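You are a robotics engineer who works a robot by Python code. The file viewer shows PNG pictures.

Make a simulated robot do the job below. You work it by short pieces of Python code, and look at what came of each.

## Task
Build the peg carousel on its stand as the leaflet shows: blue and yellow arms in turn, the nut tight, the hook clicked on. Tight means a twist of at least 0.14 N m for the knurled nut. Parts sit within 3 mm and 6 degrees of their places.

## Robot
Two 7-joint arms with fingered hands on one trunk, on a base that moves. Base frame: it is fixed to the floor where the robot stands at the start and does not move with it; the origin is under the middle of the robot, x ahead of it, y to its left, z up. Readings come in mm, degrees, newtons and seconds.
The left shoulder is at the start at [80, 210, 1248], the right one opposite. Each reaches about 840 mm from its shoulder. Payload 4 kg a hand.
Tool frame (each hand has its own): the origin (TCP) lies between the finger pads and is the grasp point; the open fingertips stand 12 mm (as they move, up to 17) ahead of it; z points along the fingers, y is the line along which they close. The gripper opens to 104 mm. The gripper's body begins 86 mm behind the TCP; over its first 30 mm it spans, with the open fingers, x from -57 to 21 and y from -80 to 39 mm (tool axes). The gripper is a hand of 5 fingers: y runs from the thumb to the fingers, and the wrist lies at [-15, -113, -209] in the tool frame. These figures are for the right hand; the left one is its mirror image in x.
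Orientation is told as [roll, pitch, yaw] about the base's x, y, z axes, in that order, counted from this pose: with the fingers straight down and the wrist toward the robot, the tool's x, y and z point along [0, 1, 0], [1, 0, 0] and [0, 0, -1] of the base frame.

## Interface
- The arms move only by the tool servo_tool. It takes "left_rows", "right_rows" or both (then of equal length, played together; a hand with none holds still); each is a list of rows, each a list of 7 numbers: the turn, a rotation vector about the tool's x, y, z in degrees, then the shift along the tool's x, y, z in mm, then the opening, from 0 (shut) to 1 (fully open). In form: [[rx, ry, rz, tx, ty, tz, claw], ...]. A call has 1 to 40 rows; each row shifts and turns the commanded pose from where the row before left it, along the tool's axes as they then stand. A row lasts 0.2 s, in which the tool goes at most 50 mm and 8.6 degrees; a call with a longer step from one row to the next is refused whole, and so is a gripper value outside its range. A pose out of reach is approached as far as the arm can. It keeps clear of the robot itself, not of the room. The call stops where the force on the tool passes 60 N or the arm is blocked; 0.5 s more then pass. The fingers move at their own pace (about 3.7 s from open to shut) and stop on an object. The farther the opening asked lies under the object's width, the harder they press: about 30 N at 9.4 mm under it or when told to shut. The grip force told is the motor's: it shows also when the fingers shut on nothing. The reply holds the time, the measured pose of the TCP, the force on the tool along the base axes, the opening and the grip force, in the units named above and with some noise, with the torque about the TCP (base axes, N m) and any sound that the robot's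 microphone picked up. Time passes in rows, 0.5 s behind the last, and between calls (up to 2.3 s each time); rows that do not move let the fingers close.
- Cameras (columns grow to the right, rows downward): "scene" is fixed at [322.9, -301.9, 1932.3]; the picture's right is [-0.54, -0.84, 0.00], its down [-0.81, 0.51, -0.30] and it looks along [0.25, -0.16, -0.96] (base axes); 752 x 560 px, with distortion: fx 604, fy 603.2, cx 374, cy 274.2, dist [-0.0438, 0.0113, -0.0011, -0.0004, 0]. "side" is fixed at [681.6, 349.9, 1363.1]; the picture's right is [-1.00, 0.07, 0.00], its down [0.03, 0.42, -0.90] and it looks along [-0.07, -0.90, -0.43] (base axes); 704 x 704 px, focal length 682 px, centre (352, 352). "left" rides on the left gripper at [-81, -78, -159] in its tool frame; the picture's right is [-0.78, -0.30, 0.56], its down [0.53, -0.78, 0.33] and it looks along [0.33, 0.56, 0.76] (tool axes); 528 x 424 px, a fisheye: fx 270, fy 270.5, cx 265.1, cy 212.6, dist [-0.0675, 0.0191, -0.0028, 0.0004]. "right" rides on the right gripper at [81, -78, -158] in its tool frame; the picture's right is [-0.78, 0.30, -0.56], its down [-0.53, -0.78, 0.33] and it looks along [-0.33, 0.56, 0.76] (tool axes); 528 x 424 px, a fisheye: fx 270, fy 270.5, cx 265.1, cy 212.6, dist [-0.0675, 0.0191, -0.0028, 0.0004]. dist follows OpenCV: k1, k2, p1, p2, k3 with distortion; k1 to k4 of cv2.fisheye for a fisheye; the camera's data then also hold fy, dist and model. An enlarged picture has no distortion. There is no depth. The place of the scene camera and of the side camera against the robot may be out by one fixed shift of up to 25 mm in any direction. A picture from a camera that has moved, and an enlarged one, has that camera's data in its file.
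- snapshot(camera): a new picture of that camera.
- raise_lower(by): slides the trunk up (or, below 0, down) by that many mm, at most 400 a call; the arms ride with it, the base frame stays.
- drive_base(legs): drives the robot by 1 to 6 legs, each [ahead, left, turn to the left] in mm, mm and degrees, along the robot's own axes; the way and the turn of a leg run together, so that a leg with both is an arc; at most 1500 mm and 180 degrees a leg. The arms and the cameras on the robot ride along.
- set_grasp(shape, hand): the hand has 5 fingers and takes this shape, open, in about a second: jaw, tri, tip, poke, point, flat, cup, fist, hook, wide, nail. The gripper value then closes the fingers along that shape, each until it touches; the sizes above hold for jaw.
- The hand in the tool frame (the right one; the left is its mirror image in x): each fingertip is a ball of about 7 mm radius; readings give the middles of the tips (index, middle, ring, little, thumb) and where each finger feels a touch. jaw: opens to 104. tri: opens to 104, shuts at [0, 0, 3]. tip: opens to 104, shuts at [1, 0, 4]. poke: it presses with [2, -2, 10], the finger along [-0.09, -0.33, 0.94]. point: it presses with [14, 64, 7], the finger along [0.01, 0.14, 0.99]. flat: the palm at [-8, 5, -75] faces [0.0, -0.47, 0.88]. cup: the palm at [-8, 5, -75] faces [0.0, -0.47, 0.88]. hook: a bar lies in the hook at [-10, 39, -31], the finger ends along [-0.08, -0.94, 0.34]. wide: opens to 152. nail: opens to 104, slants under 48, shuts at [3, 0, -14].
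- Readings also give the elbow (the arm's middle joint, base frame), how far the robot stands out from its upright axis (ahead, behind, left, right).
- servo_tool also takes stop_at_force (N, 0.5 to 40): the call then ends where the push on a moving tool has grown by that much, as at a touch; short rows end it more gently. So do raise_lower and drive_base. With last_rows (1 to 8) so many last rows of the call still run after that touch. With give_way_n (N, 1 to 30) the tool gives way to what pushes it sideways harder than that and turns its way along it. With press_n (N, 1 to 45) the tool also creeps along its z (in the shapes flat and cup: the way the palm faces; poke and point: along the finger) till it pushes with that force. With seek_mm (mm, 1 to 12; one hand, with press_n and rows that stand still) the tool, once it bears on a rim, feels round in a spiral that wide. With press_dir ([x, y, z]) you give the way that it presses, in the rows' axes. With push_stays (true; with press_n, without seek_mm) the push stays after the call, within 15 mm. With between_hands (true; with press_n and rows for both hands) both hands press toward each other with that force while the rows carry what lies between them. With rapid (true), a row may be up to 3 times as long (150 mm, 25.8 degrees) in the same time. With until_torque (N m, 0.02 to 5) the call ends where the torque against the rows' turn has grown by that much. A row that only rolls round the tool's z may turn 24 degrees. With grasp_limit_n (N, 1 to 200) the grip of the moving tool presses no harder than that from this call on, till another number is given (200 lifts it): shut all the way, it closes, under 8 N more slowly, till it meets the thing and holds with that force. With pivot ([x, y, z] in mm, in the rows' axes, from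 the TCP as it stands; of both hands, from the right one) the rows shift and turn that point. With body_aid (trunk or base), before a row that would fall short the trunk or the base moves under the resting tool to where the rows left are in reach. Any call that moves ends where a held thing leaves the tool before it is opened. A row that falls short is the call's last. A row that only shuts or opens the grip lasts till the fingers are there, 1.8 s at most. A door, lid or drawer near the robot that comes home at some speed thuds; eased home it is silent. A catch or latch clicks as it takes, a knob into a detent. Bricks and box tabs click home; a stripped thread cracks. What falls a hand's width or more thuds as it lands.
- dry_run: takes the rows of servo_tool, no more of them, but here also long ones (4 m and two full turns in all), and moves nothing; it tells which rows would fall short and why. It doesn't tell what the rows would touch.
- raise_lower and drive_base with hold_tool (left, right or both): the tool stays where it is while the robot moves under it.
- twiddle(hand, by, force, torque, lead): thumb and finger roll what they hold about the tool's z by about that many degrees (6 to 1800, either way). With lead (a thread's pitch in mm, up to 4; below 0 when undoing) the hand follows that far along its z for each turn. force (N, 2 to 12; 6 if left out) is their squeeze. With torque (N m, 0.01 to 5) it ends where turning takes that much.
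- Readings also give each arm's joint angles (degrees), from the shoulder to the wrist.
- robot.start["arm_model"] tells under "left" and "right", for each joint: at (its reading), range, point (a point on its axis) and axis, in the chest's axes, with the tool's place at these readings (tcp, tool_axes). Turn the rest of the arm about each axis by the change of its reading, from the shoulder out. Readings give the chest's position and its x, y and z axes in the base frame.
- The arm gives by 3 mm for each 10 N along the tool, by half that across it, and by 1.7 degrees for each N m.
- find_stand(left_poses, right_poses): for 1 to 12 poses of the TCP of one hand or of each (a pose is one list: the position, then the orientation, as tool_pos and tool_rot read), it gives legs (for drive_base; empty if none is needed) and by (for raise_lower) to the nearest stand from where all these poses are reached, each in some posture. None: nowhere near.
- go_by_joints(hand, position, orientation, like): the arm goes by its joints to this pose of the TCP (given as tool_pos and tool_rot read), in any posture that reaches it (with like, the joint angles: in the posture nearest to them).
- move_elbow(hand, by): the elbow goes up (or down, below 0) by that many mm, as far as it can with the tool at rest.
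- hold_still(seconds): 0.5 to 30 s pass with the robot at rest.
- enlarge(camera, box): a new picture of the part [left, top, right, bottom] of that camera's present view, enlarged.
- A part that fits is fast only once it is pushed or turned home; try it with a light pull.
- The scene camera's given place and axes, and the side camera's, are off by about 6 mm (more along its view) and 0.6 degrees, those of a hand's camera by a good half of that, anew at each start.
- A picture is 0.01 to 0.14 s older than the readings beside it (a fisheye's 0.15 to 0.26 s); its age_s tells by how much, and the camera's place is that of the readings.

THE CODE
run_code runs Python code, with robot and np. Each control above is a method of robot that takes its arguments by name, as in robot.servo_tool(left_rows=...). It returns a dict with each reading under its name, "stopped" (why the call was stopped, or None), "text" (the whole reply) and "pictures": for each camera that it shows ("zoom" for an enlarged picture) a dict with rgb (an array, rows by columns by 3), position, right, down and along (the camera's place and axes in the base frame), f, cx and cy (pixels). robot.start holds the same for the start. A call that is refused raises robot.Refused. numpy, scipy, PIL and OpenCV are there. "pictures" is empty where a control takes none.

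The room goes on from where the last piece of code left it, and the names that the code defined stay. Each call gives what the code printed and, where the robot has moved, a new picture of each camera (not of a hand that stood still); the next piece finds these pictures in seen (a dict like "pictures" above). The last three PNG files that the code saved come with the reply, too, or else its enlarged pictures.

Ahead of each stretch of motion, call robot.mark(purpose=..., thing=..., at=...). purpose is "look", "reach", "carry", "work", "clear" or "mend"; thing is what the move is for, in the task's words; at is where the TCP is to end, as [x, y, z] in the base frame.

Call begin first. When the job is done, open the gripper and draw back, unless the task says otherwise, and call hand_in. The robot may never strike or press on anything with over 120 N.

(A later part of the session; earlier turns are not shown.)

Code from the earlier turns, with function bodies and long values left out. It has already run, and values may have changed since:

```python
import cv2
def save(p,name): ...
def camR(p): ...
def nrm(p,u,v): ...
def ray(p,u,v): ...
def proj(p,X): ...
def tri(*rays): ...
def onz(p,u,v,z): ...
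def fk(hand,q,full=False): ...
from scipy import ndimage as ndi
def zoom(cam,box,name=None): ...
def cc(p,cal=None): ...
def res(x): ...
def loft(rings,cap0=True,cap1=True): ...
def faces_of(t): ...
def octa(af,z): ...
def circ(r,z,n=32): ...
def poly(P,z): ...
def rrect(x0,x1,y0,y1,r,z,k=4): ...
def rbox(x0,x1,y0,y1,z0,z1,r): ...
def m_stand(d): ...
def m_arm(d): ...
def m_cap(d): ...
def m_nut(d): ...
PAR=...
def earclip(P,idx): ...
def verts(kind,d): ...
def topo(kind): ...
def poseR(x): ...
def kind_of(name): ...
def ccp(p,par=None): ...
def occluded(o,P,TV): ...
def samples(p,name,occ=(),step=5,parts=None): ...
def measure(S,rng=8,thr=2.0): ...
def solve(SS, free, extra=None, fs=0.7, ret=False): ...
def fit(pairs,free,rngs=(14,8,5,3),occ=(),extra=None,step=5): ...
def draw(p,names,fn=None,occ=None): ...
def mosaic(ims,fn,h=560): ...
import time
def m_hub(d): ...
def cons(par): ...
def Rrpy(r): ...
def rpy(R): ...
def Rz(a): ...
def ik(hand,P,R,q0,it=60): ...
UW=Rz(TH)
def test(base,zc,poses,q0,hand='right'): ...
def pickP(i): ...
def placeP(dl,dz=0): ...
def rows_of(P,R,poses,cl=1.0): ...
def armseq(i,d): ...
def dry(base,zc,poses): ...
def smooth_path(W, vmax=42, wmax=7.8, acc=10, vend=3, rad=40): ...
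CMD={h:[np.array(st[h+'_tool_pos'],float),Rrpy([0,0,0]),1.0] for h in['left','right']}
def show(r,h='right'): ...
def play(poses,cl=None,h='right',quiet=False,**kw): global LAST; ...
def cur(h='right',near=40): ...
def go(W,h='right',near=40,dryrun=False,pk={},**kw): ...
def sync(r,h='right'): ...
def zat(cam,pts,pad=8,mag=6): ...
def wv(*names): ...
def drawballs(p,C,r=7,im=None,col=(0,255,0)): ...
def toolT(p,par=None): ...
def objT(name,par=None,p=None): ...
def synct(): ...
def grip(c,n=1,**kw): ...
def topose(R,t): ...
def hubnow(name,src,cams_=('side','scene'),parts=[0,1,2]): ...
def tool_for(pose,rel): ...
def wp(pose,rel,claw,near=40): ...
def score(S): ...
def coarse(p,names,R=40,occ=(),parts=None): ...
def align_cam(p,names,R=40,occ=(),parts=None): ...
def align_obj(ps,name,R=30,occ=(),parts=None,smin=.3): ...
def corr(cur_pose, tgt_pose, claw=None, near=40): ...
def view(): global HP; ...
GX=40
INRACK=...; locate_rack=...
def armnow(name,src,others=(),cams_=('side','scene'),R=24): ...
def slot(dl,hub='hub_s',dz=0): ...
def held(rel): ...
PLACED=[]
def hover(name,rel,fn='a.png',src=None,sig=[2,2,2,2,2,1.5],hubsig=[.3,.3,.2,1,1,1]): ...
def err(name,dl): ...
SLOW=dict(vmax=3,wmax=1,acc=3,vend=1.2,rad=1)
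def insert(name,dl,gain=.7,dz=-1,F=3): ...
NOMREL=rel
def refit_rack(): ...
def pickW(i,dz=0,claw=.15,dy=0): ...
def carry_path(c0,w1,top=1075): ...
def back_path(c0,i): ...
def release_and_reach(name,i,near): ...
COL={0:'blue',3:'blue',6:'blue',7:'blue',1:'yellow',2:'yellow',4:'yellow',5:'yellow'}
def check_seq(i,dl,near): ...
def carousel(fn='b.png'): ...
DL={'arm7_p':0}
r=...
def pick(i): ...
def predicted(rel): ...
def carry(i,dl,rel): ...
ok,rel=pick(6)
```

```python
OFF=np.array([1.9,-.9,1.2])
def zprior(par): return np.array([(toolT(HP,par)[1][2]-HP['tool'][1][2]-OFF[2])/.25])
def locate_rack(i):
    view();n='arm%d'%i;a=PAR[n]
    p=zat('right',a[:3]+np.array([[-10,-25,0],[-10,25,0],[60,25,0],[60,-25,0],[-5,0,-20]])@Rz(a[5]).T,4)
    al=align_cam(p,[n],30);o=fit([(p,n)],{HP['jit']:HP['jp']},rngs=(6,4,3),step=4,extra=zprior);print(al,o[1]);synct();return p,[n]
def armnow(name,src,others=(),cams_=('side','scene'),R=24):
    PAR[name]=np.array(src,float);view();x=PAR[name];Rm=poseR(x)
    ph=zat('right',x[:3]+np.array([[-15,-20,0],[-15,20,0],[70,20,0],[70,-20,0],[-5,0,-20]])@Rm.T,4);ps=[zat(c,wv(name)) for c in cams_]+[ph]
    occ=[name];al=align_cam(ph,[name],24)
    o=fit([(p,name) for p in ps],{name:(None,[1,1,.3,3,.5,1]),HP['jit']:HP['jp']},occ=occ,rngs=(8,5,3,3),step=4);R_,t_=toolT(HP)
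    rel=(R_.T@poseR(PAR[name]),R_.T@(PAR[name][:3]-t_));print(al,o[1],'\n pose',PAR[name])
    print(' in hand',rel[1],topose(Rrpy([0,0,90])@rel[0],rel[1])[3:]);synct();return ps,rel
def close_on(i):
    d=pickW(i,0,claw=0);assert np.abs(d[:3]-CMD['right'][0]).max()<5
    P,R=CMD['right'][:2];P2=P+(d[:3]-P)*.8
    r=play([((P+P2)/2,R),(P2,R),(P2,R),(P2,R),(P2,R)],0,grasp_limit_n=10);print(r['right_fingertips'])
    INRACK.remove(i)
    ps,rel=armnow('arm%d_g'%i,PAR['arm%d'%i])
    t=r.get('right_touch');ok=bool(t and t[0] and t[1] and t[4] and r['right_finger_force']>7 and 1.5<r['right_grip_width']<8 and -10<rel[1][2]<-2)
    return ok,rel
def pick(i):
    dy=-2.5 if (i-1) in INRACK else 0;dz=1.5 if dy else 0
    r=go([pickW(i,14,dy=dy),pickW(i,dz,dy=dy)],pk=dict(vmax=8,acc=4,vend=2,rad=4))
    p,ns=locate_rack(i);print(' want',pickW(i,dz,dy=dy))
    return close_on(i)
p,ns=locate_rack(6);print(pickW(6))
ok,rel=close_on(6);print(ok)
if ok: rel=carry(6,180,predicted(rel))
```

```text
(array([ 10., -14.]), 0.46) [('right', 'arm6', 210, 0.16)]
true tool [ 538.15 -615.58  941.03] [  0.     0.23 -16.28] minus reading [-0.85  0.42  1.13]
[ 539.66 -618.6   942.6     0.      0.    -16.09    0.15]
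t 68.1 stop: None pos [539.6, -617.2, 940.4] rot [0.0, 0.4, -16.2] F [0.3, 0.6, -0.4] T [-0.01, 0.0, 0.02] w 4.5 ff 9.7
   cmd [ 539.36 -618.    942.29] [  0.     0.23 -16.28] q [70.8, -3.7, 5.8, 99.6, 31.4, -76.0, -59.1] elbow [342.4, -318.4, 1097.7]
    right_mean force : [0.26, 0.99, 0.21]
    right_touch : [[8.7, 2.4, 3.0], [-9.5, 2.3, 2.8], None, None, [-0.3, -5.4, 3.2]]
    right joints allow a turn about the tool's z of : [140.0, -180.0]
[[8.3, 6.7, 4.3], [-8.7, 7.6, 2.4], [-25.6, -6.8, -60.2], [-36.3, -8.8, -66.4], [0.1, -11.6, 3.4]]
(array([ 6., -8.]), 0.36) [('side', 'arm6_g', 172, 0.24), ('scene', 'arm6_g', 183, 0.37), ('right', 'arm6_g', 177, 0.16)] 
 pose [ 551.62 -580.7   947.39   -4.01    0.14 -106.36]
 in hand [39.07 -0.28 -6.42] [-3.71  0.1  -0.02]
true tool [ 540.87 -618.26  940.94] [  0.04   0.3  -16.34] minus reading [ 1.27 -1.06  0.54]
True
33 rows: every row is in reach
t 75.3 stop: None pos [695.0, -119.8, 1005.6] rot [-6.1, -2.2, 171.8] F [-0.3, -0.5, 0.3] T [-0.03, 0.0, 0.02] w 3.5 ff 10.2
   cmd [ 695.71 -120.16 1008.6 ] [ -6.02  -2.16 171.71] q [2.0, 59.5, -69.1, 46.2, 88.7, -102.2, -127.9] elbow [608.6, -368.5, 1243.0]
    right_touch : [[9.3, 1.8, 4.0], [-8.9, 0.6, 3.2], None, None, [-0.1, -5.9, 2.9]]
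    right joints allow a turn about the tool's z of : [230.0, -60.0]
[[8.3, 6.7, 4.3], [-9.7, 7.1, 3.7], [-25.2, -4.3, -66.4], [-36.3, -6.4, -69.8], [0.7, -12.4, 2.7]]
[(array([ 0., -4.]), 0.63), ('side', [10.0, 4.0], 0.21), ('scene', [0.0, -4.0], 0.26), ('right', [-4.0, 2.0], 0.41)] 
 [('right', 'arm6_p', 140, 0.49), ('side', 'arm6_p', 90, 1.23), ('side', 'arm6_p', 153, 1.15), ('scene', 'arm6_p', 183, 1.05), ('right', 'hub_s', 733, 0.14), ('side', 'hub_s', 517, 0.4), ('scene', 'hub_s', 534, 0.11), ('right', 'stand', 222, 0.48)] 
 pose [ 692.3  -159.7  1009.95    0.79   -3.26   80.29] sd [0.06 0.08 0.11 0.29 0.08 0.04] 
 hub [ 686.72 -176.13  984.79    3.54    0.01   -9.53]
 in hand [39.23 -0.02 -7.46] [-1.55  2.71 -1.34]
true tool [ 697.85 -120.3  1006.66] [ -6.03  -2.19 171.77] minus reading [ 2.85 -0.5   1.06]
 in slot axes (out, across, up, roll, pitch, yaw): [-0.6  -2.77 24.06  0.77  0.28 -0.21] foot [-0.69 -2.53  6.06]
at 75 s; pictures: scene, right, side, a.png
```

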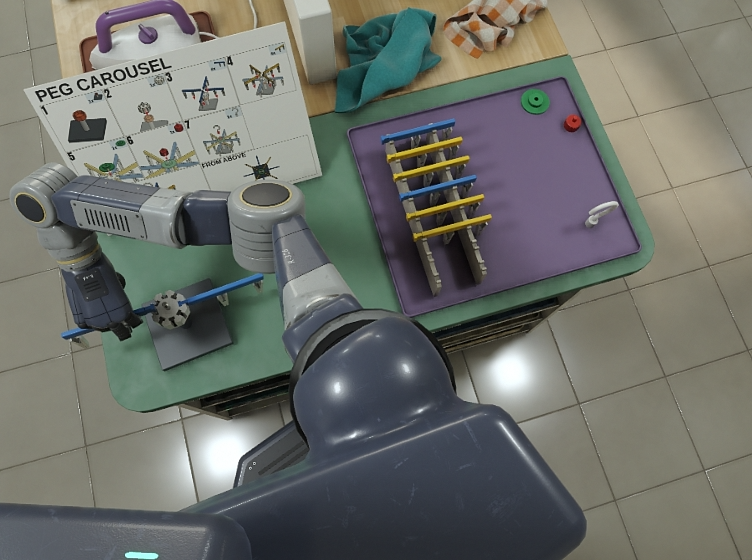

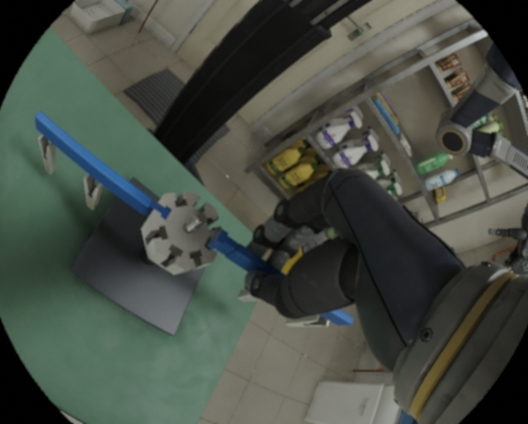

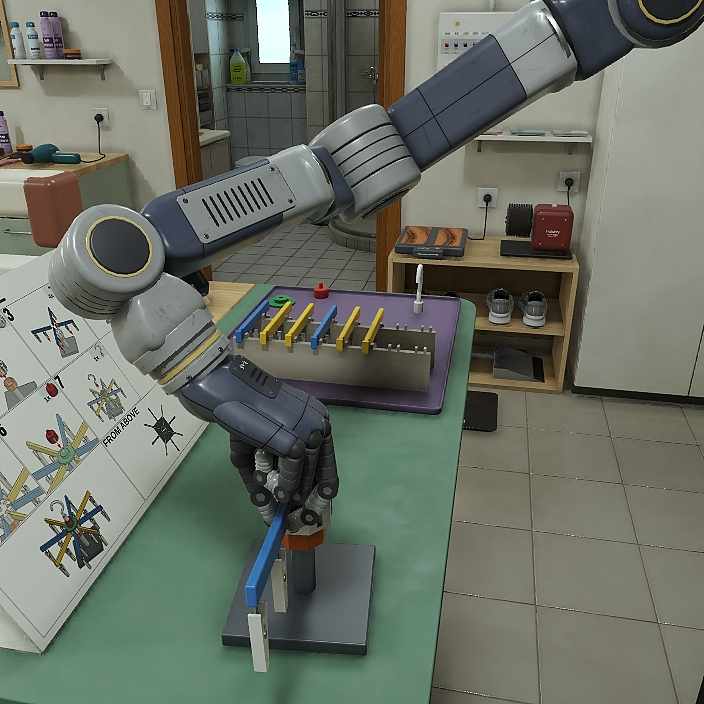

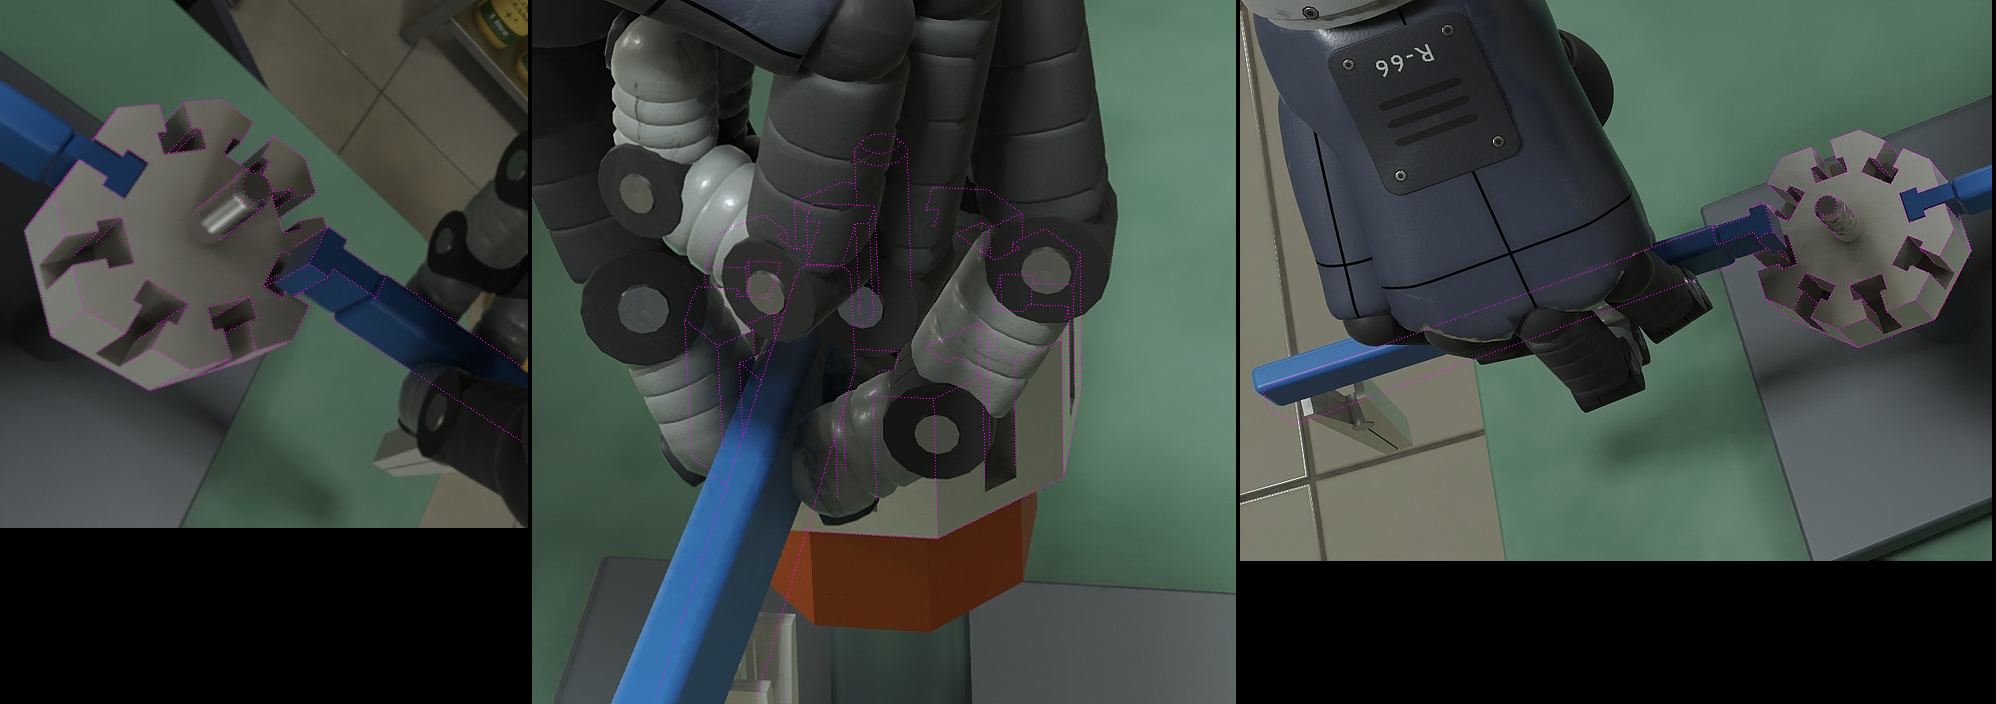

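```python
def cmask(p,col):
    key='cm_'+col
    if key not in p:
        h=cv2.cvtColor(cv2.GaussianBlur(p['rgb'],(0,0),1),cv2.COLOR_RGB2HSV).astype(int);H_,S_,V_=h[...,0],h[...,1],h[...,2]
        m={'blue':(H_>98)&(H_<116)&(S_>120)&(V_>25),'yellow':(H_>15)&(H_<33)&(S_>130)&(V_>30),'green':(H_>55)&(H_<80)&(S_>125)&(V_>15),'red':((H_<7)|(H_>172))&(S_>140)&(V_>20)}[col]
        p[key]=ndi.binary_dilation(ndi.binary_opening(m,iterations=1),iterations=3)
    return p[key]
_measure=measure if '_measure' not in globals() else _measure
def measure(S,rng=8,thr=2.0):
    k=kind_of(S['name']);col=COL[int(S['name'][3])] if k=='arm' else {'cap':'green','nut':'red'}.get(k)
    S=_measure(S,rng,thr)
    if col and len(S['I']):
        m=cmask(S['p'],col);M=S['M'];ok=m[np.clip(M[:,1].astype(int),0,m.shape[0]-1),np.clip(M[:,0].astype(int),0,m.shape[1]-1)]
        for key in['I','J','t','U','tg','n','M','w']: S[key]=S[key][ok]
    return S
def inl(prs,occ):
    t=0
    for q in prs:
        S=measure(samples(q[0],q[1],occ,5),3)
        if len(S['I']): t+=np.sum(S['w']*np.exp(-.5*(np.linalg.norm(S['M']-S['U'],axis=1)/.7)**2))
    return t
def hover(name,rel,fn='a.png',multi=True,sig=[2,2,2,4,3,3],hubsig=[.5,.5,.3,1,1,1]):
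    view();PAR[name]=held(rel);x=PAR[name];Rm=poseR(x)
    near=np.r_[wv('hub_s')[:144],x[:3]+np.array([[-5,-10,0],[-5,10,0],[45,10,0],[45,-10,0],[45,0,-20]])@Rm.T]
    ph=zat('right',near,4);pd=zat('side',near,4);allp=np.r_[near,wv(name)];pd2=zat('side',allp,10);pc=zat('scene',allp,8);pw=zat('right',wv('stand'),4)
    pt=zat('right',x[:3]+np.array([[125,0,-9]])@Rm.T)
    occ=[name,'hub_s','stand']+PLACED
    R0_,t0_=toolT(HP);al=[align_obj([pd,pc],'hub_s',20,occ,[0,1],smin=.35),align_cam(ph,['hub_s'],24,occ,[0,1])]
    hp=[(p,'hub_s',[0,1]) for p in(ph,pd,pc)]+[(pw,'stand')];hf={'hub_s':(PAR['hub_s'].copy(),hubsig),HP['jit']:HP['jp']}
    fit(hp,hf,occ=occ,rngs=(8,4,3),step=6);R_,t_=toolT(HP)
    x0=topose(R_@rel[0],R_@rel[1]+t_);prs=[(p,name) for p in(ph,pt,pd2,pc)];best=[]
    for dr,dp,dyw in ([(0,0,0)]+[(r_,p_,y_) for y_ in(-5,-2.5,0,2.5,5) for r_,p_ in((-4,0),(3,0),(0,3),(0,-3))] if multi else [(0,0,0),(0,2,0)]):
        Rn=poseR(x0)@poseR([0,0,0,dr,dp,dyw]);g=np.array([GX,0,-9]);PAR[name]=topose(Rn,x0[:3]+poseR(x0)@g-Rn@g)
        fit(prs,{name:(x0,sig)},occ=[name,'hub_s'],rngs=(14,8,4),step=8);best.append((inl(prs,[name,'hub_s']),PAR[name].copy()))
    best.sort(key=lambda b:-b[0]);PAR[name]=best[0][1];print([round(b[0]) for b in best])
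    o=fit(prs+[(pd,name)]+hp,{name:(x0,sig),**hf},occ=occ,rngs=(5,3,3),step=4);R_,t_=toolT(HP)
    rel=(R_.T@poseR(PAR[name]),R_.T@(PAR[name][:3]-t_));print([a[2:] for a in o[1]],'\n pose',PAR[name],'sd',o[0][name],'\n hub',PAR['hub_s'])
    print(' in hand',rel[1],topose(Rrpy([0,0,90])@rel[0],rel[1])[3:]);synct()
    mosaic([draw(p,[name,'hub_s'],occ=occ) for p in (ph,pd2,pc)],fn);return rel
t0=time.time();rel=hover('arm6_p',rel);e=err('arm6_p',180);print(time.time()-t0)
```

```text
[326, 323, 255, 207, 207, 205, 189, 133, 132, 131, 126, 85, 85, 82, 79, 77, 71, 57, 50, 49, 33]
[(114, 0.42), (104, 0.32), (179, 0.07), (101, 0.16), (106, 0.11), (739, 0.15), (517, 0.4), (498, 0.12), (220, 0.42)] 
 pose [ 692.17 -159.78 1009.95    1.43   -5.75   78.49] sd [0.04 0.06 0.1  0.15 0.06 0.03] 
 hub [ 686.71 -176.12  984.79    3.53   -0.02   -9.54]
 in hand [39.32  0.01 -7.56] [-1.06  0.15 -3.1 ]
true tool [ 697.77 -120.28 1006.56] [ -6.03  -2.15 171.76] minus reading [ 2.77 -0.48  0.96]
 in slot axes (out, across, up, roll, pitch, yaw): [-0.71 -2.68 24.06  1.32 -2.21 -2.01] foot [-0.   -2.29  6.08]
10.494635581970215
at 75 s; pictures: a.png
```

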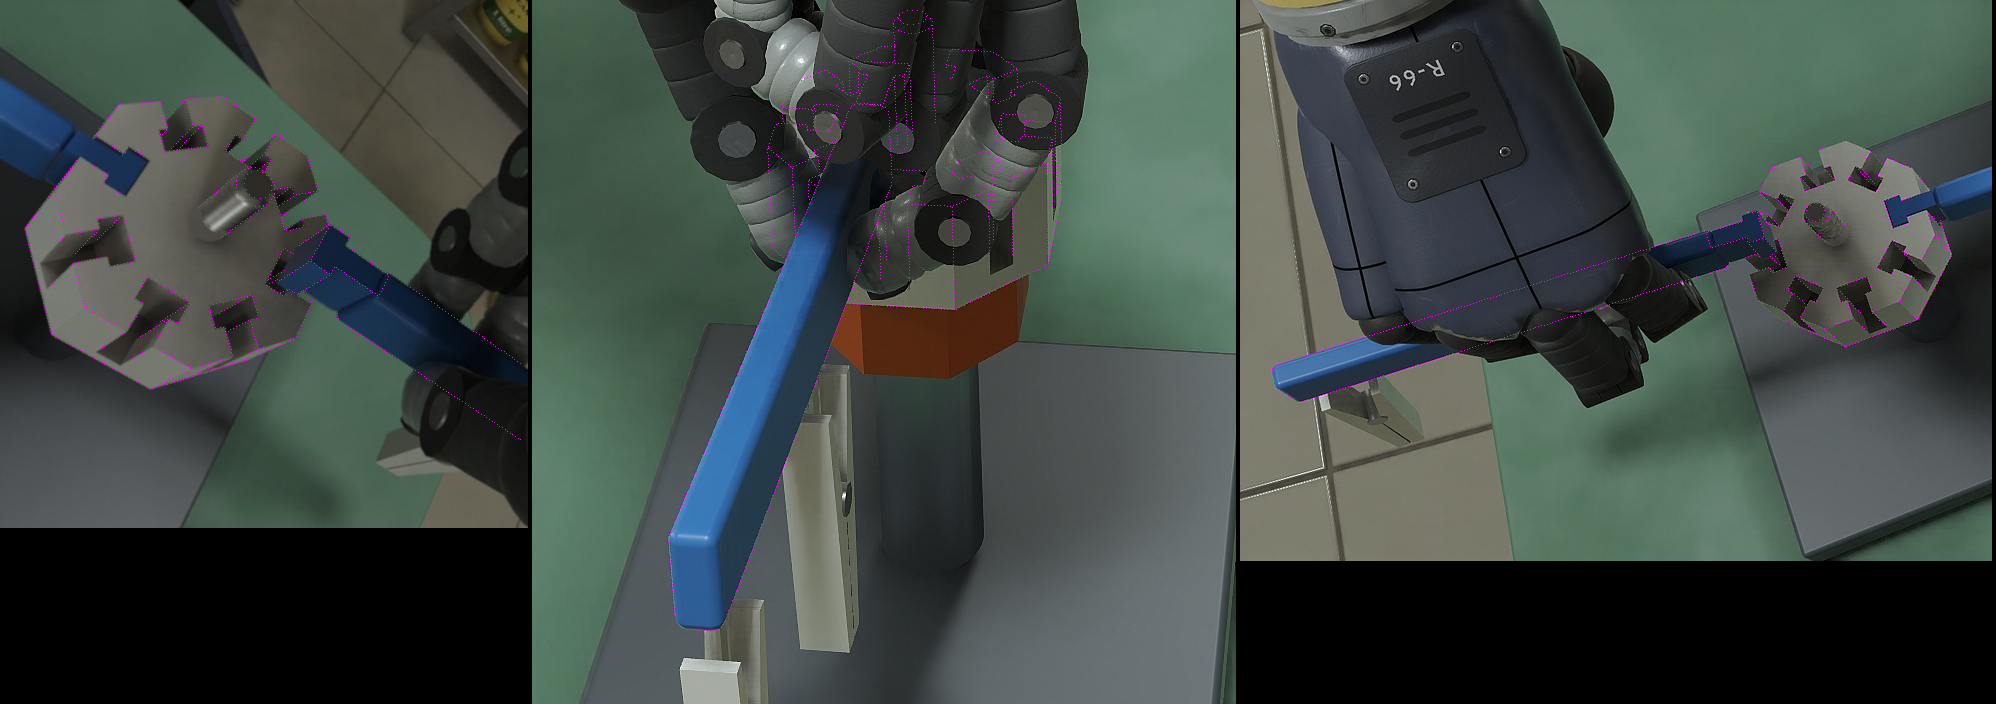

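```python
def approach(name,dl,rel,dz=20.5,gain=.85):
    s_=slot(dl);R=poseR(s_);e=R.T@(PAR[name][:3]-s_[:3]);k=np.r_[R@[e[0],e[1],0]*(1-gain),0,0,0];z1=max(dz+.5,(e[2]+dz)/2)
    r=go([corr(PAR[name],slot(dl,dz=z1)+k,near=dl),corr(PAR[name],slot(dl,dz=dz)+k,near=dl)],pk=SLOW,stop_at_force=3,near=dl)
    rel=hover(name,rel,multi=False);return rel,err(name,dl)
rel,e=approach('arm6_p',180,rel)
```

```text
t 76.6 stop: None pos [691.0, -118.5, 1001.7] rot [-3.9, -0.8, 173.5] F [0.2, 0.2, 0.2] T [0.01, 0.0, 0.0] w 3.9 ff 10.0
   cmd [ 694.41 -119.1  1001.45] [ -3.74  -0.84 173.63] q [0.4, 59.7, -70.2, 46.4, 87.3, -102.2, -127.0] elbow [608.0, -360.6, 1242.5]
    right_touch : [[9.1, 1.7, 3.2], [-9.5, 0.6, 2.2], None, None, [-0.3, -6.4, 3.9]]
    right joints allow a turn about the tool's z of : [230.0, -60.0]
[294, 294]
[(112, 0.19), (96, 0.18), (179, 0.09), (96, 0.38), (84, 0.07), (697, 0.14), (472, 0.95), (494, 0.12), (229, 0.49)] 
 pose [ 690.3  -157.72 1008.82    1.     -3.19   81.42] sd [0.04 0.07 0.11 0.15 0.06 0.03] 
 hub [ 686.72 -176.13  984.78    3.55   -0.02   -9.5 ]
 in hand [38.97 -0.86 -7.83] [ 0.08  0.62 -2.1 ]
true tool [ 693.81 -118.45 1003.64] [ -3.84  -0.78 173.54] minus reading [2.81 0.05 1.94]
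 in slot axes (out, across, up, roll, pitch, yaw): [ 0.95 -0.5  22.84  1.08  0.36  0.88] foot [ 0.83 -0.17  4.84]
at 77 s; pictures: scene, right, side, a.png
```

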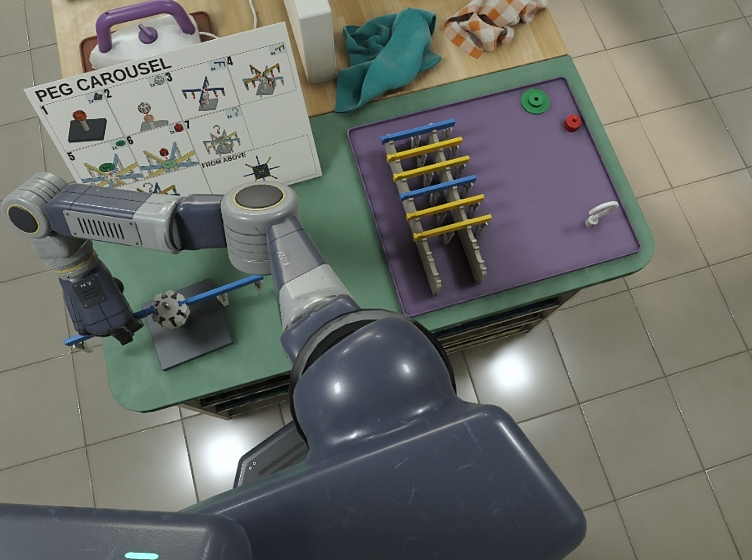

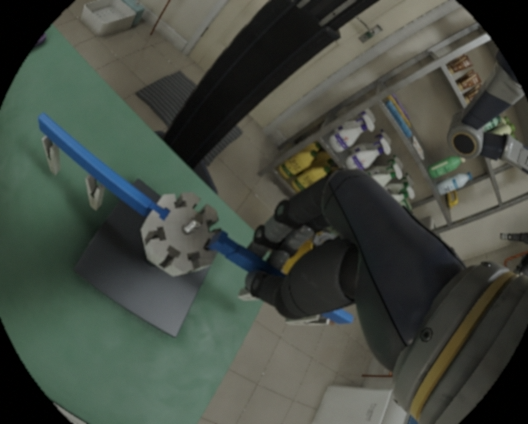

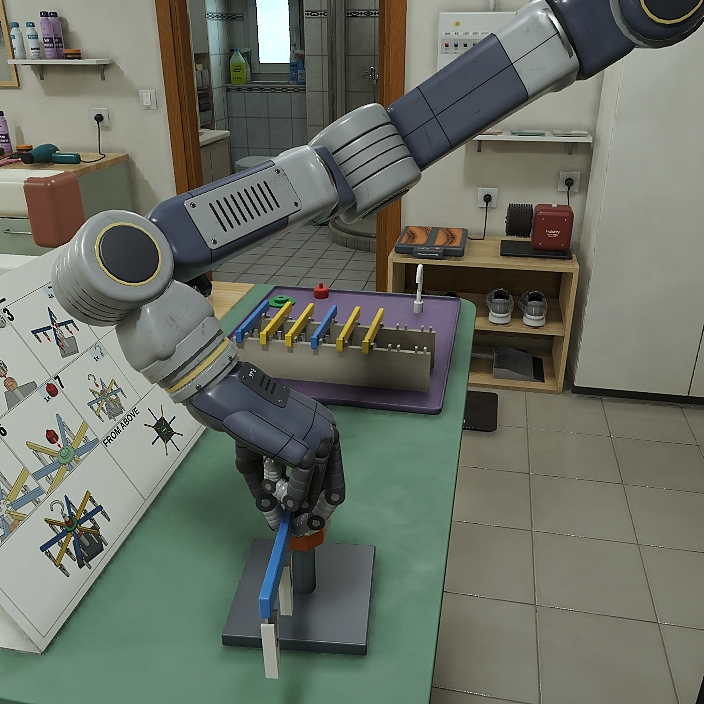

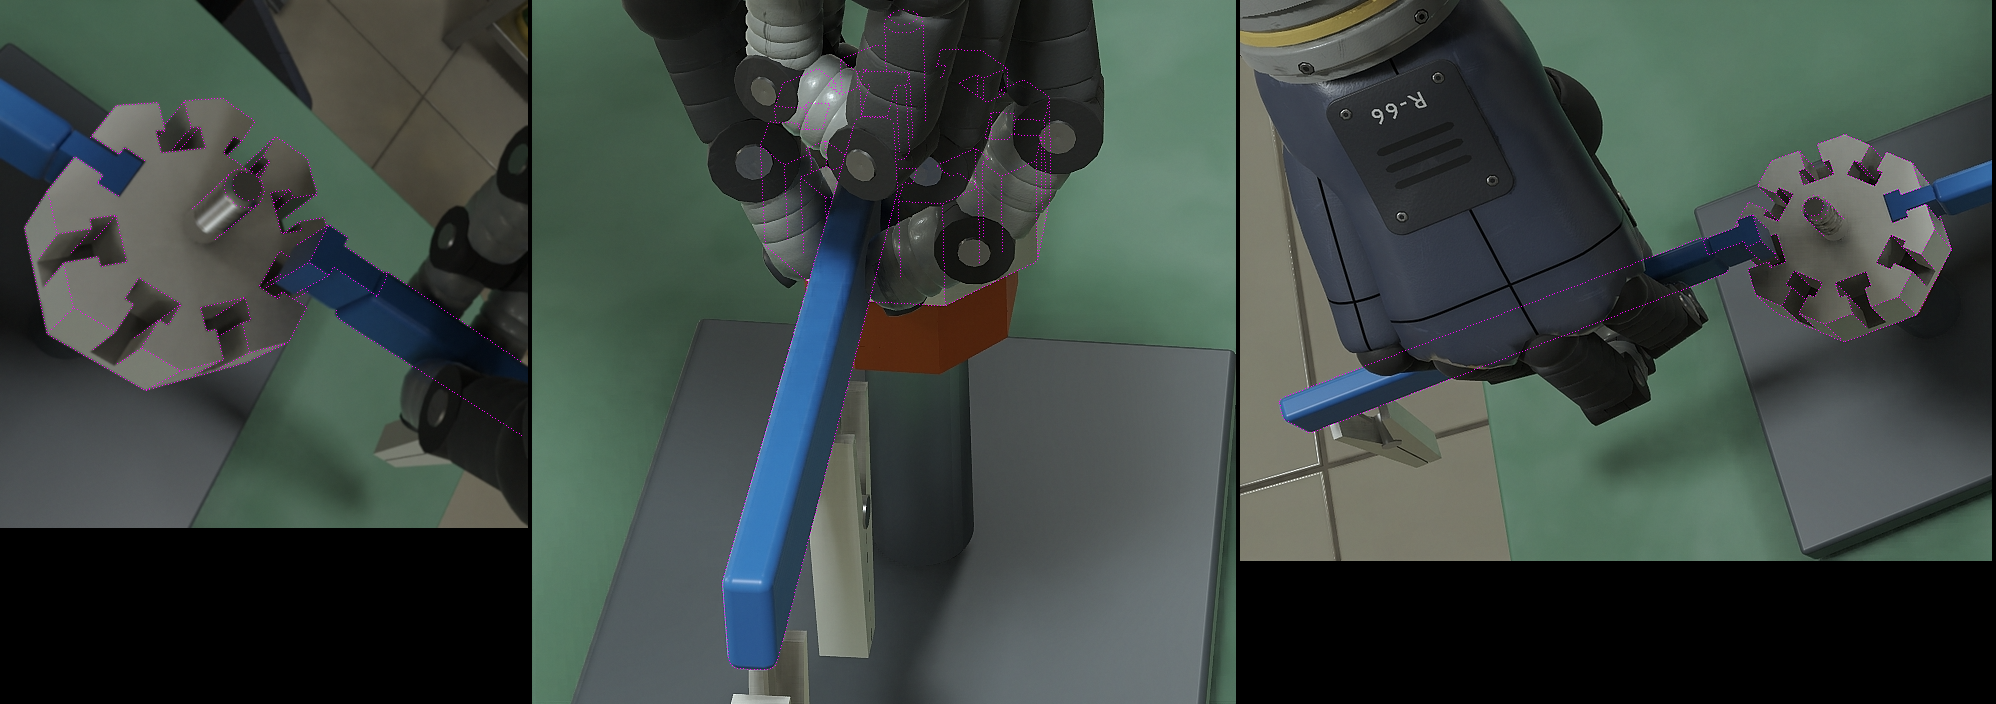

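```python
PAR['hub_L']=np.array([686.94,-174.0,983.94,0,0,-9.4])
def insert(name,dl,gain=.7,dz=-1,F=3,level=False):
    s_=slot(dl);R=poseR(s_);e=R.T@(PAR[name][:3]-s_[:3]);k=np.r_[R@[e[0],e[1],0]*(1-gain),0,0,0]
    W=[corr(PAR[name],slot(dl,dz=e[2]-1.5)+k,near=dl)]
    if level: W+=[corr(PAR[name],slot(dl,dz=5)+k,near=dl),corr(PAR[name],slot(dl,'hub_L',dz=dz)+k,near=dl)]
    else: W+=[corr(PAR[name],slot(dl,dz=dz)+k,near=dl)]
    return go(W,pk=dict(vmax=2.5,wmax=1,acc=2,vend=1.2,rad=1),stop_at_force=F,near=dl)
r=insert('arm6_p',180,level=True);print(r['right_fingertips'])
if not r['stopped']: PAR['hub_s']=PAR['hub_L'].copy()
rel2=hover('arm6_p',rel,hubsig=[1,1,.5,2,2,1]);e=err('arm6_p',180)
```

```text
t 79.6 stop: None pos [692.4, -115.0, 972.8] rot [-0.3, 0.2, 172.8] F [-0.6, -0.7, 0.0] T [-0.02, -0.02, -0.03] w 3.0 ff 9.1
   cmd [ 694.4  -115.91  975.55] [ -0.62   0.11 172.7 ] q [-4.2, 59.2, -70.8, 39.5, 85.3, -100.1, -127.9] elbow [609.0, -341.0, 1237.9]
    right_touch : [[9.0, 1.9, 3.7], [-8.8, 0.7, 3.1], None, None, [0.3, -7.4, 3.1]]
    right joints allow a turn about the tool's z of : [240.0, -50.0]
[[9.2, 6.7, 3.0], [-8.6, 6.1, 3.2], [-25.2, -4.3, -66.4], [-36.3, -6.4, -69.8], [-0.9, -12.0, 2.3]]
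[261, 261, 260, 260, 257, 254, 245, 198, 134, 130, 126, 115, 105, 104, 103, 64, 62, 56, 48, 48, 48]
[(88, 0.32), (99, 0.19), (150, 0.11), (88, 0.56), (55, 0.05), (855, 0.13), (391, 1.4), (556, 0.1), (220, 0.34)] 
 pose [ 691.08 -154.17  983.67    2.2     1.93   80.81] sd [0.05 0.11 0.13 0.18 0.07 0.03] 
 hub [ 687.33 -173.59  984.08   -0.6     0.18   -9.59]
 in hand [38.18 -1.53 -9.01] [ 2.29  2.3  -1.92]
true tool [ 694.42 -116.04  974.9 ] [ -0.37   0.09 172.73] minus reading [ 2.02 -1.04  2.1 ]
 in slot axes (out, across, up, roll, pitch, yaw): [ 0.53 -0.46 -0.2   2.02  1.33  0.4 ] foot [  0.11   0.17 -18.18]
at 80 s; pictures: scene, right, side, a.png
```

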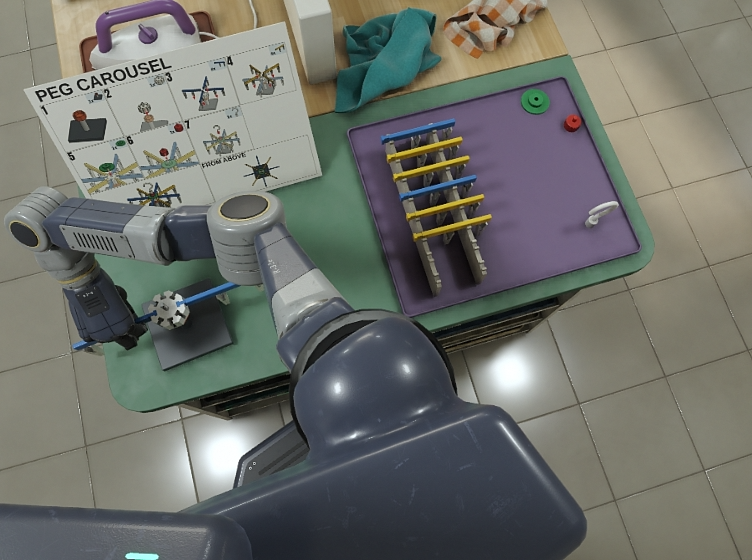

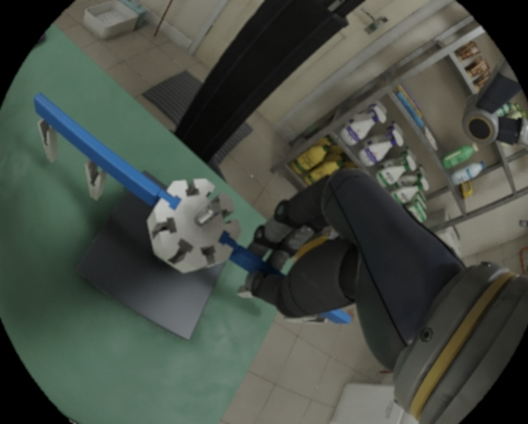

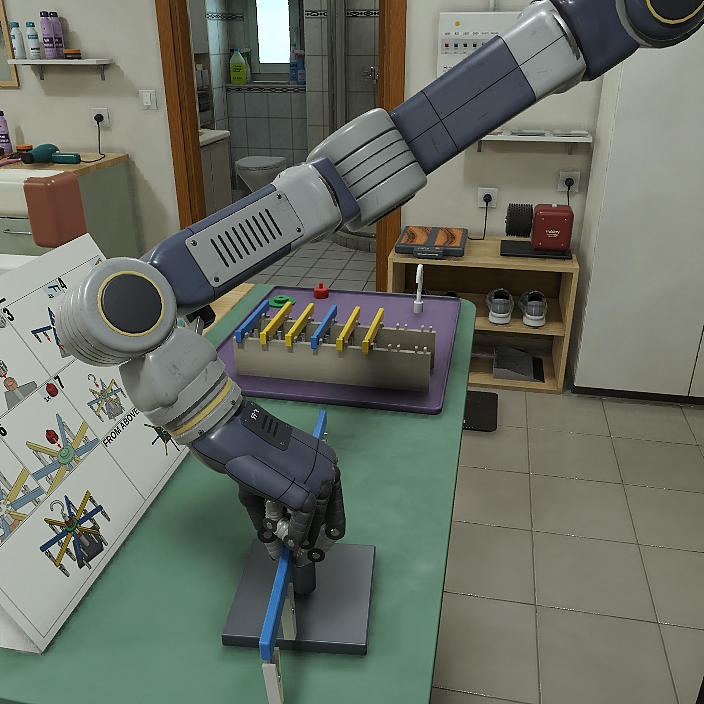

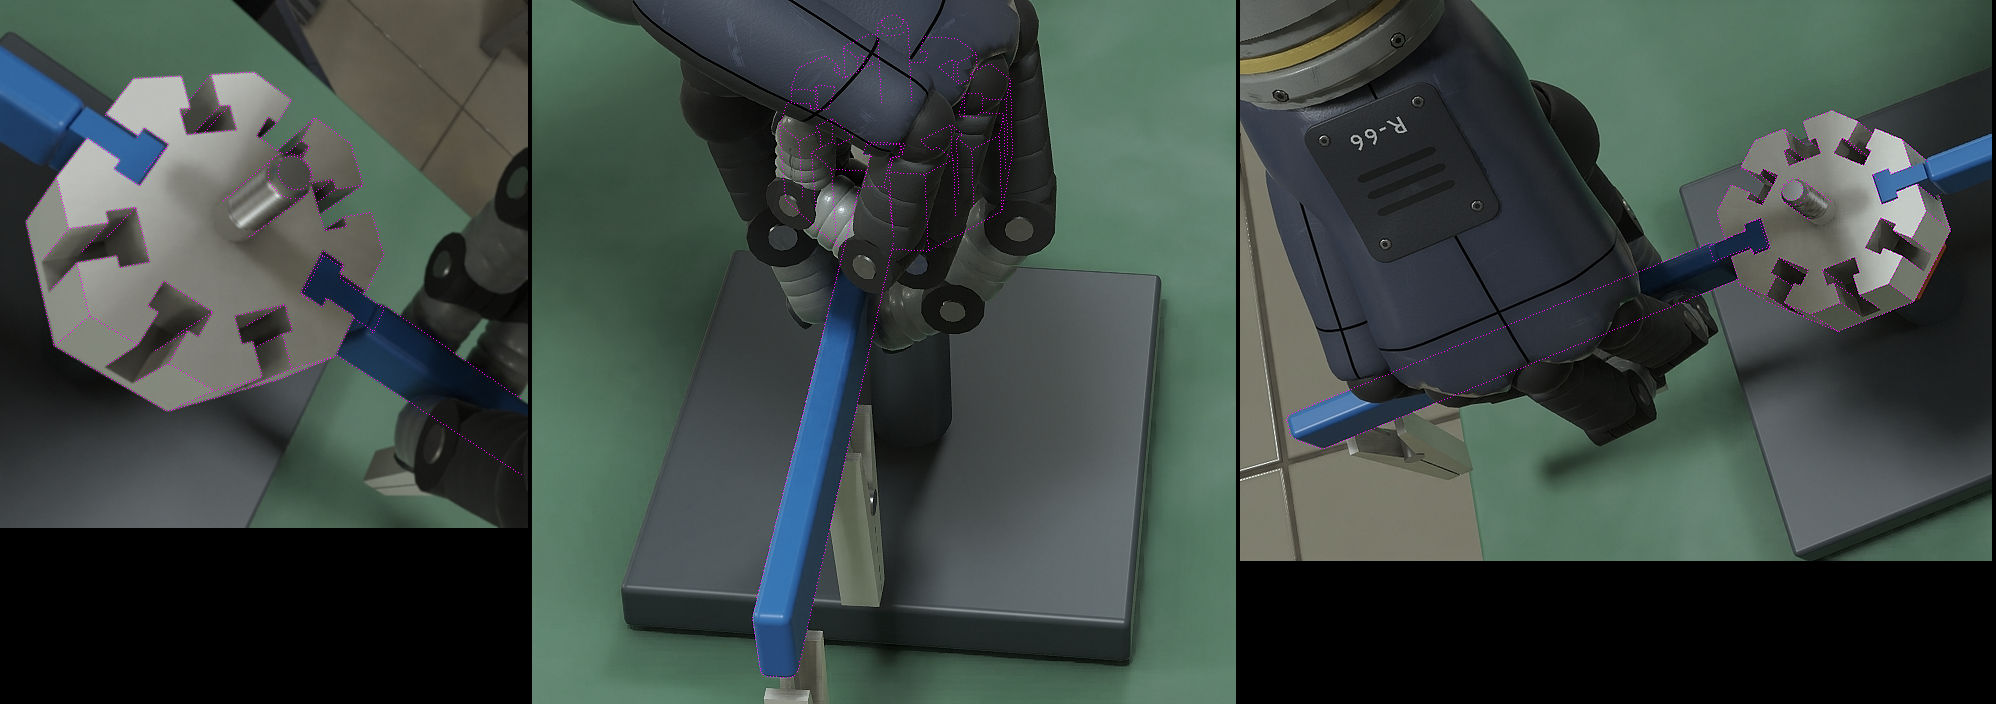

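```python
refit_rack()
NOMREL=(Rrpy([0,0,90]).T@poseR([0,0,0,-1.5,1.3,-1.5]),NOMREL[1])
if check_seq(3,90,180):
    r=release_and_reach('arm6_p',3,180);print(r['right_fingertips'])
    p,ns=locate_rack(3);print(pickW(3,24,dy=-1.5));carousel()
```

```text
arm5 moved [ 0.61 -0.21  0.    0.14  0.   -0.38]
23 rows: every row is in reach
30 rows: every row is in reach
t 87.7 stop: None pos [651.5, -651.2, 964.6] rot [0.1, 0.2, -15.6] F [0.1, -0.3, 0.0] T [-0.01, -0.02, 0.01] w 17.8 ff 0.0
   cmd [ 653.02 -651.29  966.6 ] [  0.     0.   -16.12] q [88.5, 14.4, -34.3, 88.4, 29.4, -69.9, -36.3] elbow [348.7, -417.7, 1102.0]
    right joints allow a turn about the tool's z of : [210.0, -160.0]
[[9.4, 15.4, 4.3], [-8.7, 15.3, 3.5], [-24.8, -6.9, -54.7], [-35.8, -8.1, -62.2], [-0.8, -15.2, 2.5]]
(array([  0., -10.]), 0.53) [('right', 'arm3', 191, 0.14)]
true tool [ 651.78 -652.5   965.76] [  0.11   0.17 -15.74] minus reading [ 0.28 -1.3   1.16]
[ 653.02 -651.29  966.6     0.      0.    -16.12    0.15]
hub [ 687.02 -174.13  983.93    0.07   -0.03   -9.7 ]
arm7_p in slot axes (out, across, up, roll, pitch, yaw): [-0.16  0.33 -0.09  0.23  2.71  0.37] foot [ -1.01   0.4  -18.07]
arm6_p in slot axes (out, across, up, roll, pitch, yaw): [ 0.2  -0.29  0.12  1.46  1.91 -0.09] foot [ -0.4    0.16 -17.86]
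at 88 s; pictures: scene, right, side, b.png
```

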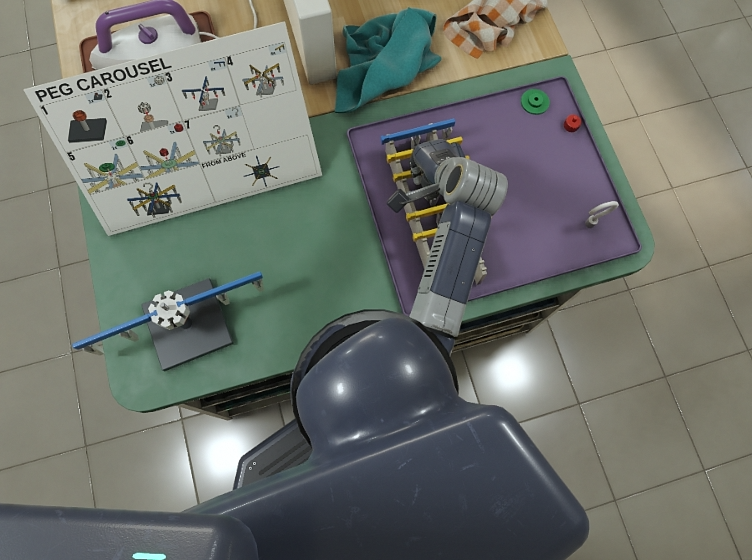

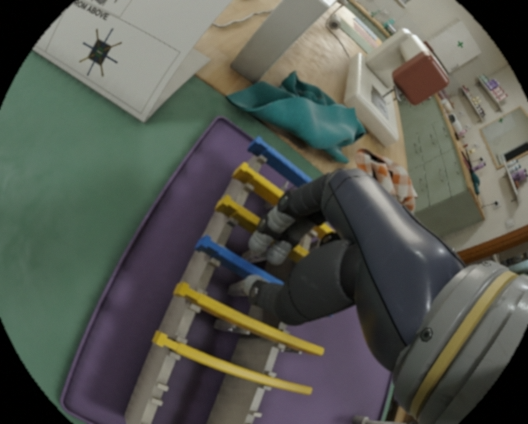

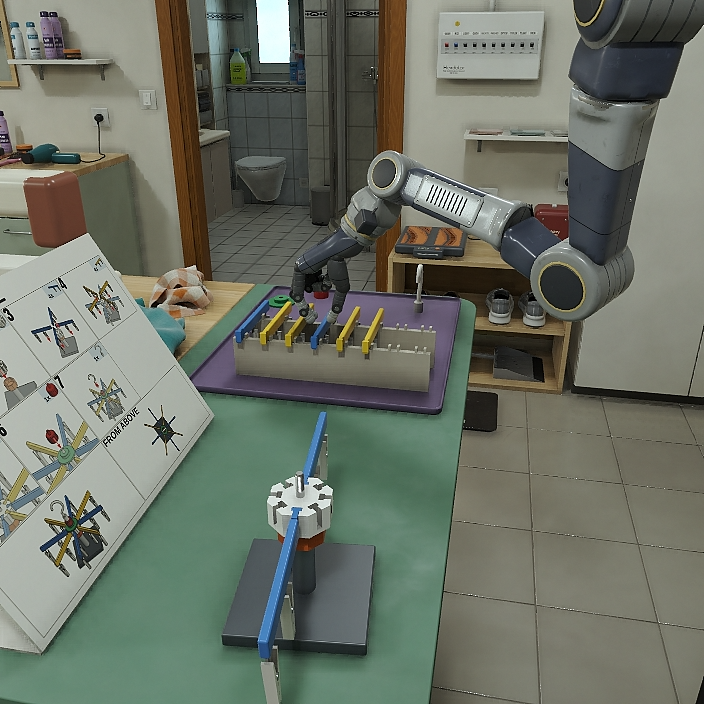

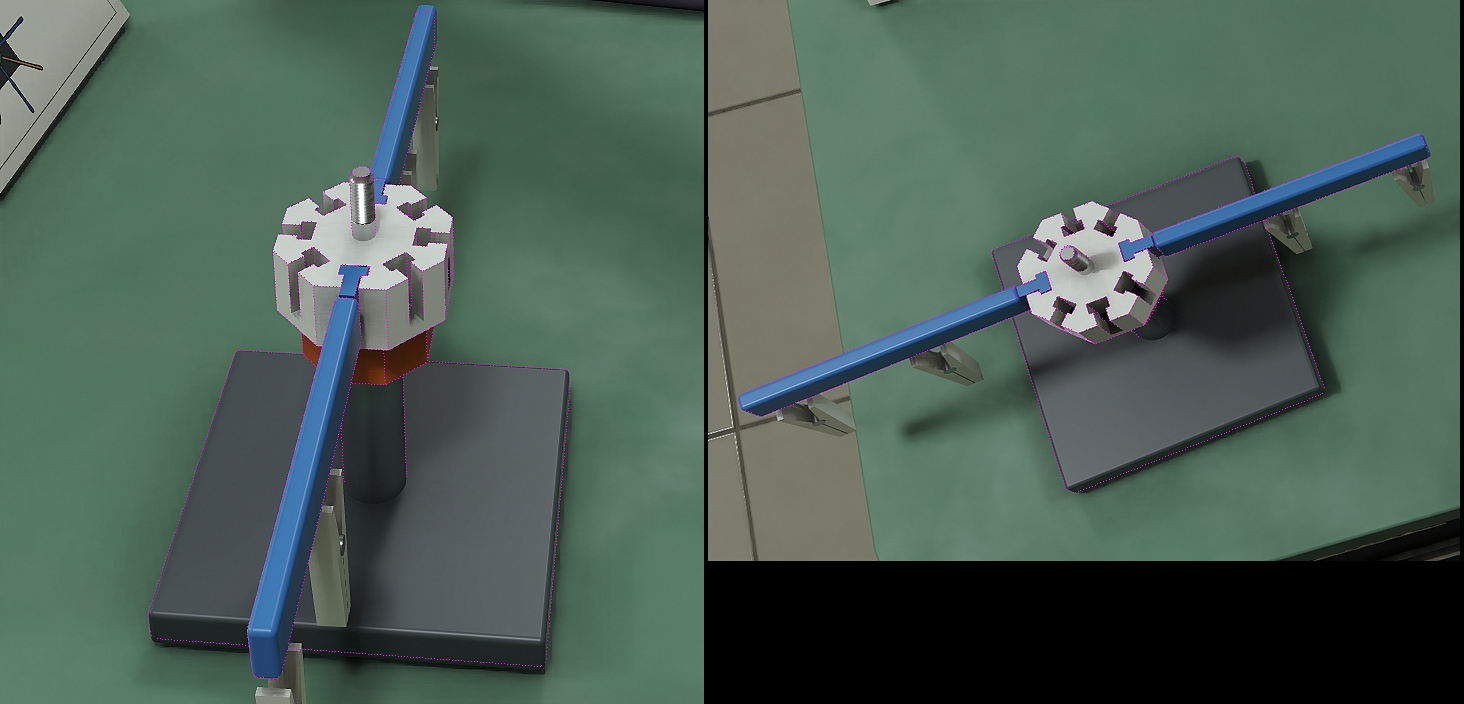

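```python
ok,rel=pick(3);print(ok)
if ok: rel=carry(3,90,predicted(rel))
```

```text
t 89.0 stop: None pos [651.6, -650.3, 944.3] rot [-0.2, -0.2, -16.2] F [0.9, 0.8, 0.4] T [-0.01, 0.01, 0.0] w 17.8 ff 0.1
   cmd [ 652.06 -651.02  944.1 ] [  0.     0.   -16.12] q [88.3, 12.5, -34.0, 85.7, 29.1, -65.7, -38.2] elbow [347.6, -405.9, 1099.3]
    right joints allow a turn about the tool's z of : [200.0, -150.0]
(array([ 4., -6.]), 0.5) [('right', 'arm3', 180, 0.17)]
true tool [ 652.4  -650.54  945.47] [ -0.02  -0.15 -16.16] minus reading [ 0.8  -0.24  1.17]
 want [ 652.06 -651.02  944.1     0.      0.    -16.12    0.15]
t 91.2 stop: None pos [652.8, -651.2, 943.4] rot [-0.2, -0.3, -16.2] F [2.9, -0.6, 0.5] T [0.0, 0.01, -0.03] w 4.6 ff 10.0
   cmd [ 654.05 -651.48  943.18] [ -0.02  -0.15 -16.16] q [88.2, 12.6, -34.0, 85.5, 29.2, -65.4, -38.4] elbow [345.8, -406.9, 1100.5]
    right_mean force : [1.51, -0.39, 0.39]
    right_touch : [[9.6, 3.5, 3.6], [-8.1, 2.9, 4.8], None, None, [0.2, -5.0, 2.2]]
    right joints allow a turn about the tool's z of : [200.0, -150.0]
[[9.2, 7.8, 4.0], [-10.3, 8.4, 3.6], [-25.3, -5.9, -63.6], [-36.3, -6.1, -70.3], [0.6, -10.3, 2.0]]
(array([ 8., -6.]), 0.38) [('side', 'arm3_g', 102, 1.07), ('scene', 'arm3_g', 60, 0.27), ('right', 'arm3_g', 149, 0.18)] 
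 pose [ 665.09 -613.42  947.22   -0.1     0.08 -106.36]
 in hand [39.86  0.59 -4.46] [-0.31  0.27 -0.14]
true tool [ 653.4  -651.54  942.89] [ -0.18  -0.21 -16.22] minus reading [ 0.6  -0.34 -0.51]
True
22 rows: every row is in reach
t 96.5 stop: None pos [744.8, -182.5, 1005.5] rot [-1.6, -1.8, 81.6] F [0.2, 0.0, -0.2] T [0.0, -0.01, 0.0] w 4.3 ff 10.0
   cmd [ 744.99 -183.49 1005.41] [-1.37 -1.53 81.82] q [33.7, 33.5, -57.5, 82.0, 58.7, -75.9, -55.3] elbow [479.3, -451.2, 1140.5]
    right_touch : [[9.3, 2.9, 4.4], [-8.1, 2.7, 4.1], None, None, [0.7, -5.2, 3.0]]
    right joints allow a turn about the tool's z of : [150.0, -140.0]
[[9.2, 7.8, 4.0], [-8.1, 8.5, 4.1], [-24.6, -4.4, -65.7], [-36.8, -6.1, -70.3], [0.6, -10.3, 2.0]]
[330, 330, 330, 330, 330, 330, 330, 330, 330, 330, 316, 242, 207, 206, 199, 198, 198, 191, 181, 171, 68]
[(114, 0.19), (64, 0.16), (230, 0.14), (81, 0.18), (191, 0.18), (675, 0.17), (1070, 0.12), (411, 0.09), (238, 0.11)] 
 pose [ 707.49 -178.95 1012.71   -0.73    2.03   -8.28] sd [0.03 0.05 0.04 0.22 0.04 0.04] 
 hub [ 687.02 -174.1   983.95    0.08   -0.04   -9.69]
 in hand [40.17 -0.38 -8.48] [-2.46  3.52  0.15]
true tool [ 747.52 -184.27 1005.28] [-1.49 -1.73 81.57] minus reading [ 2.72 -1.77 -0.22]
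 in slot axes (out, across, up, roll, pitch, yaw): [ 1.76 -1.29 28.75 -0.81  2.07  1.41] foot [ 1.12 -1.56 10.76]
at 97 s; pictures: scene, right, side, a.png
```

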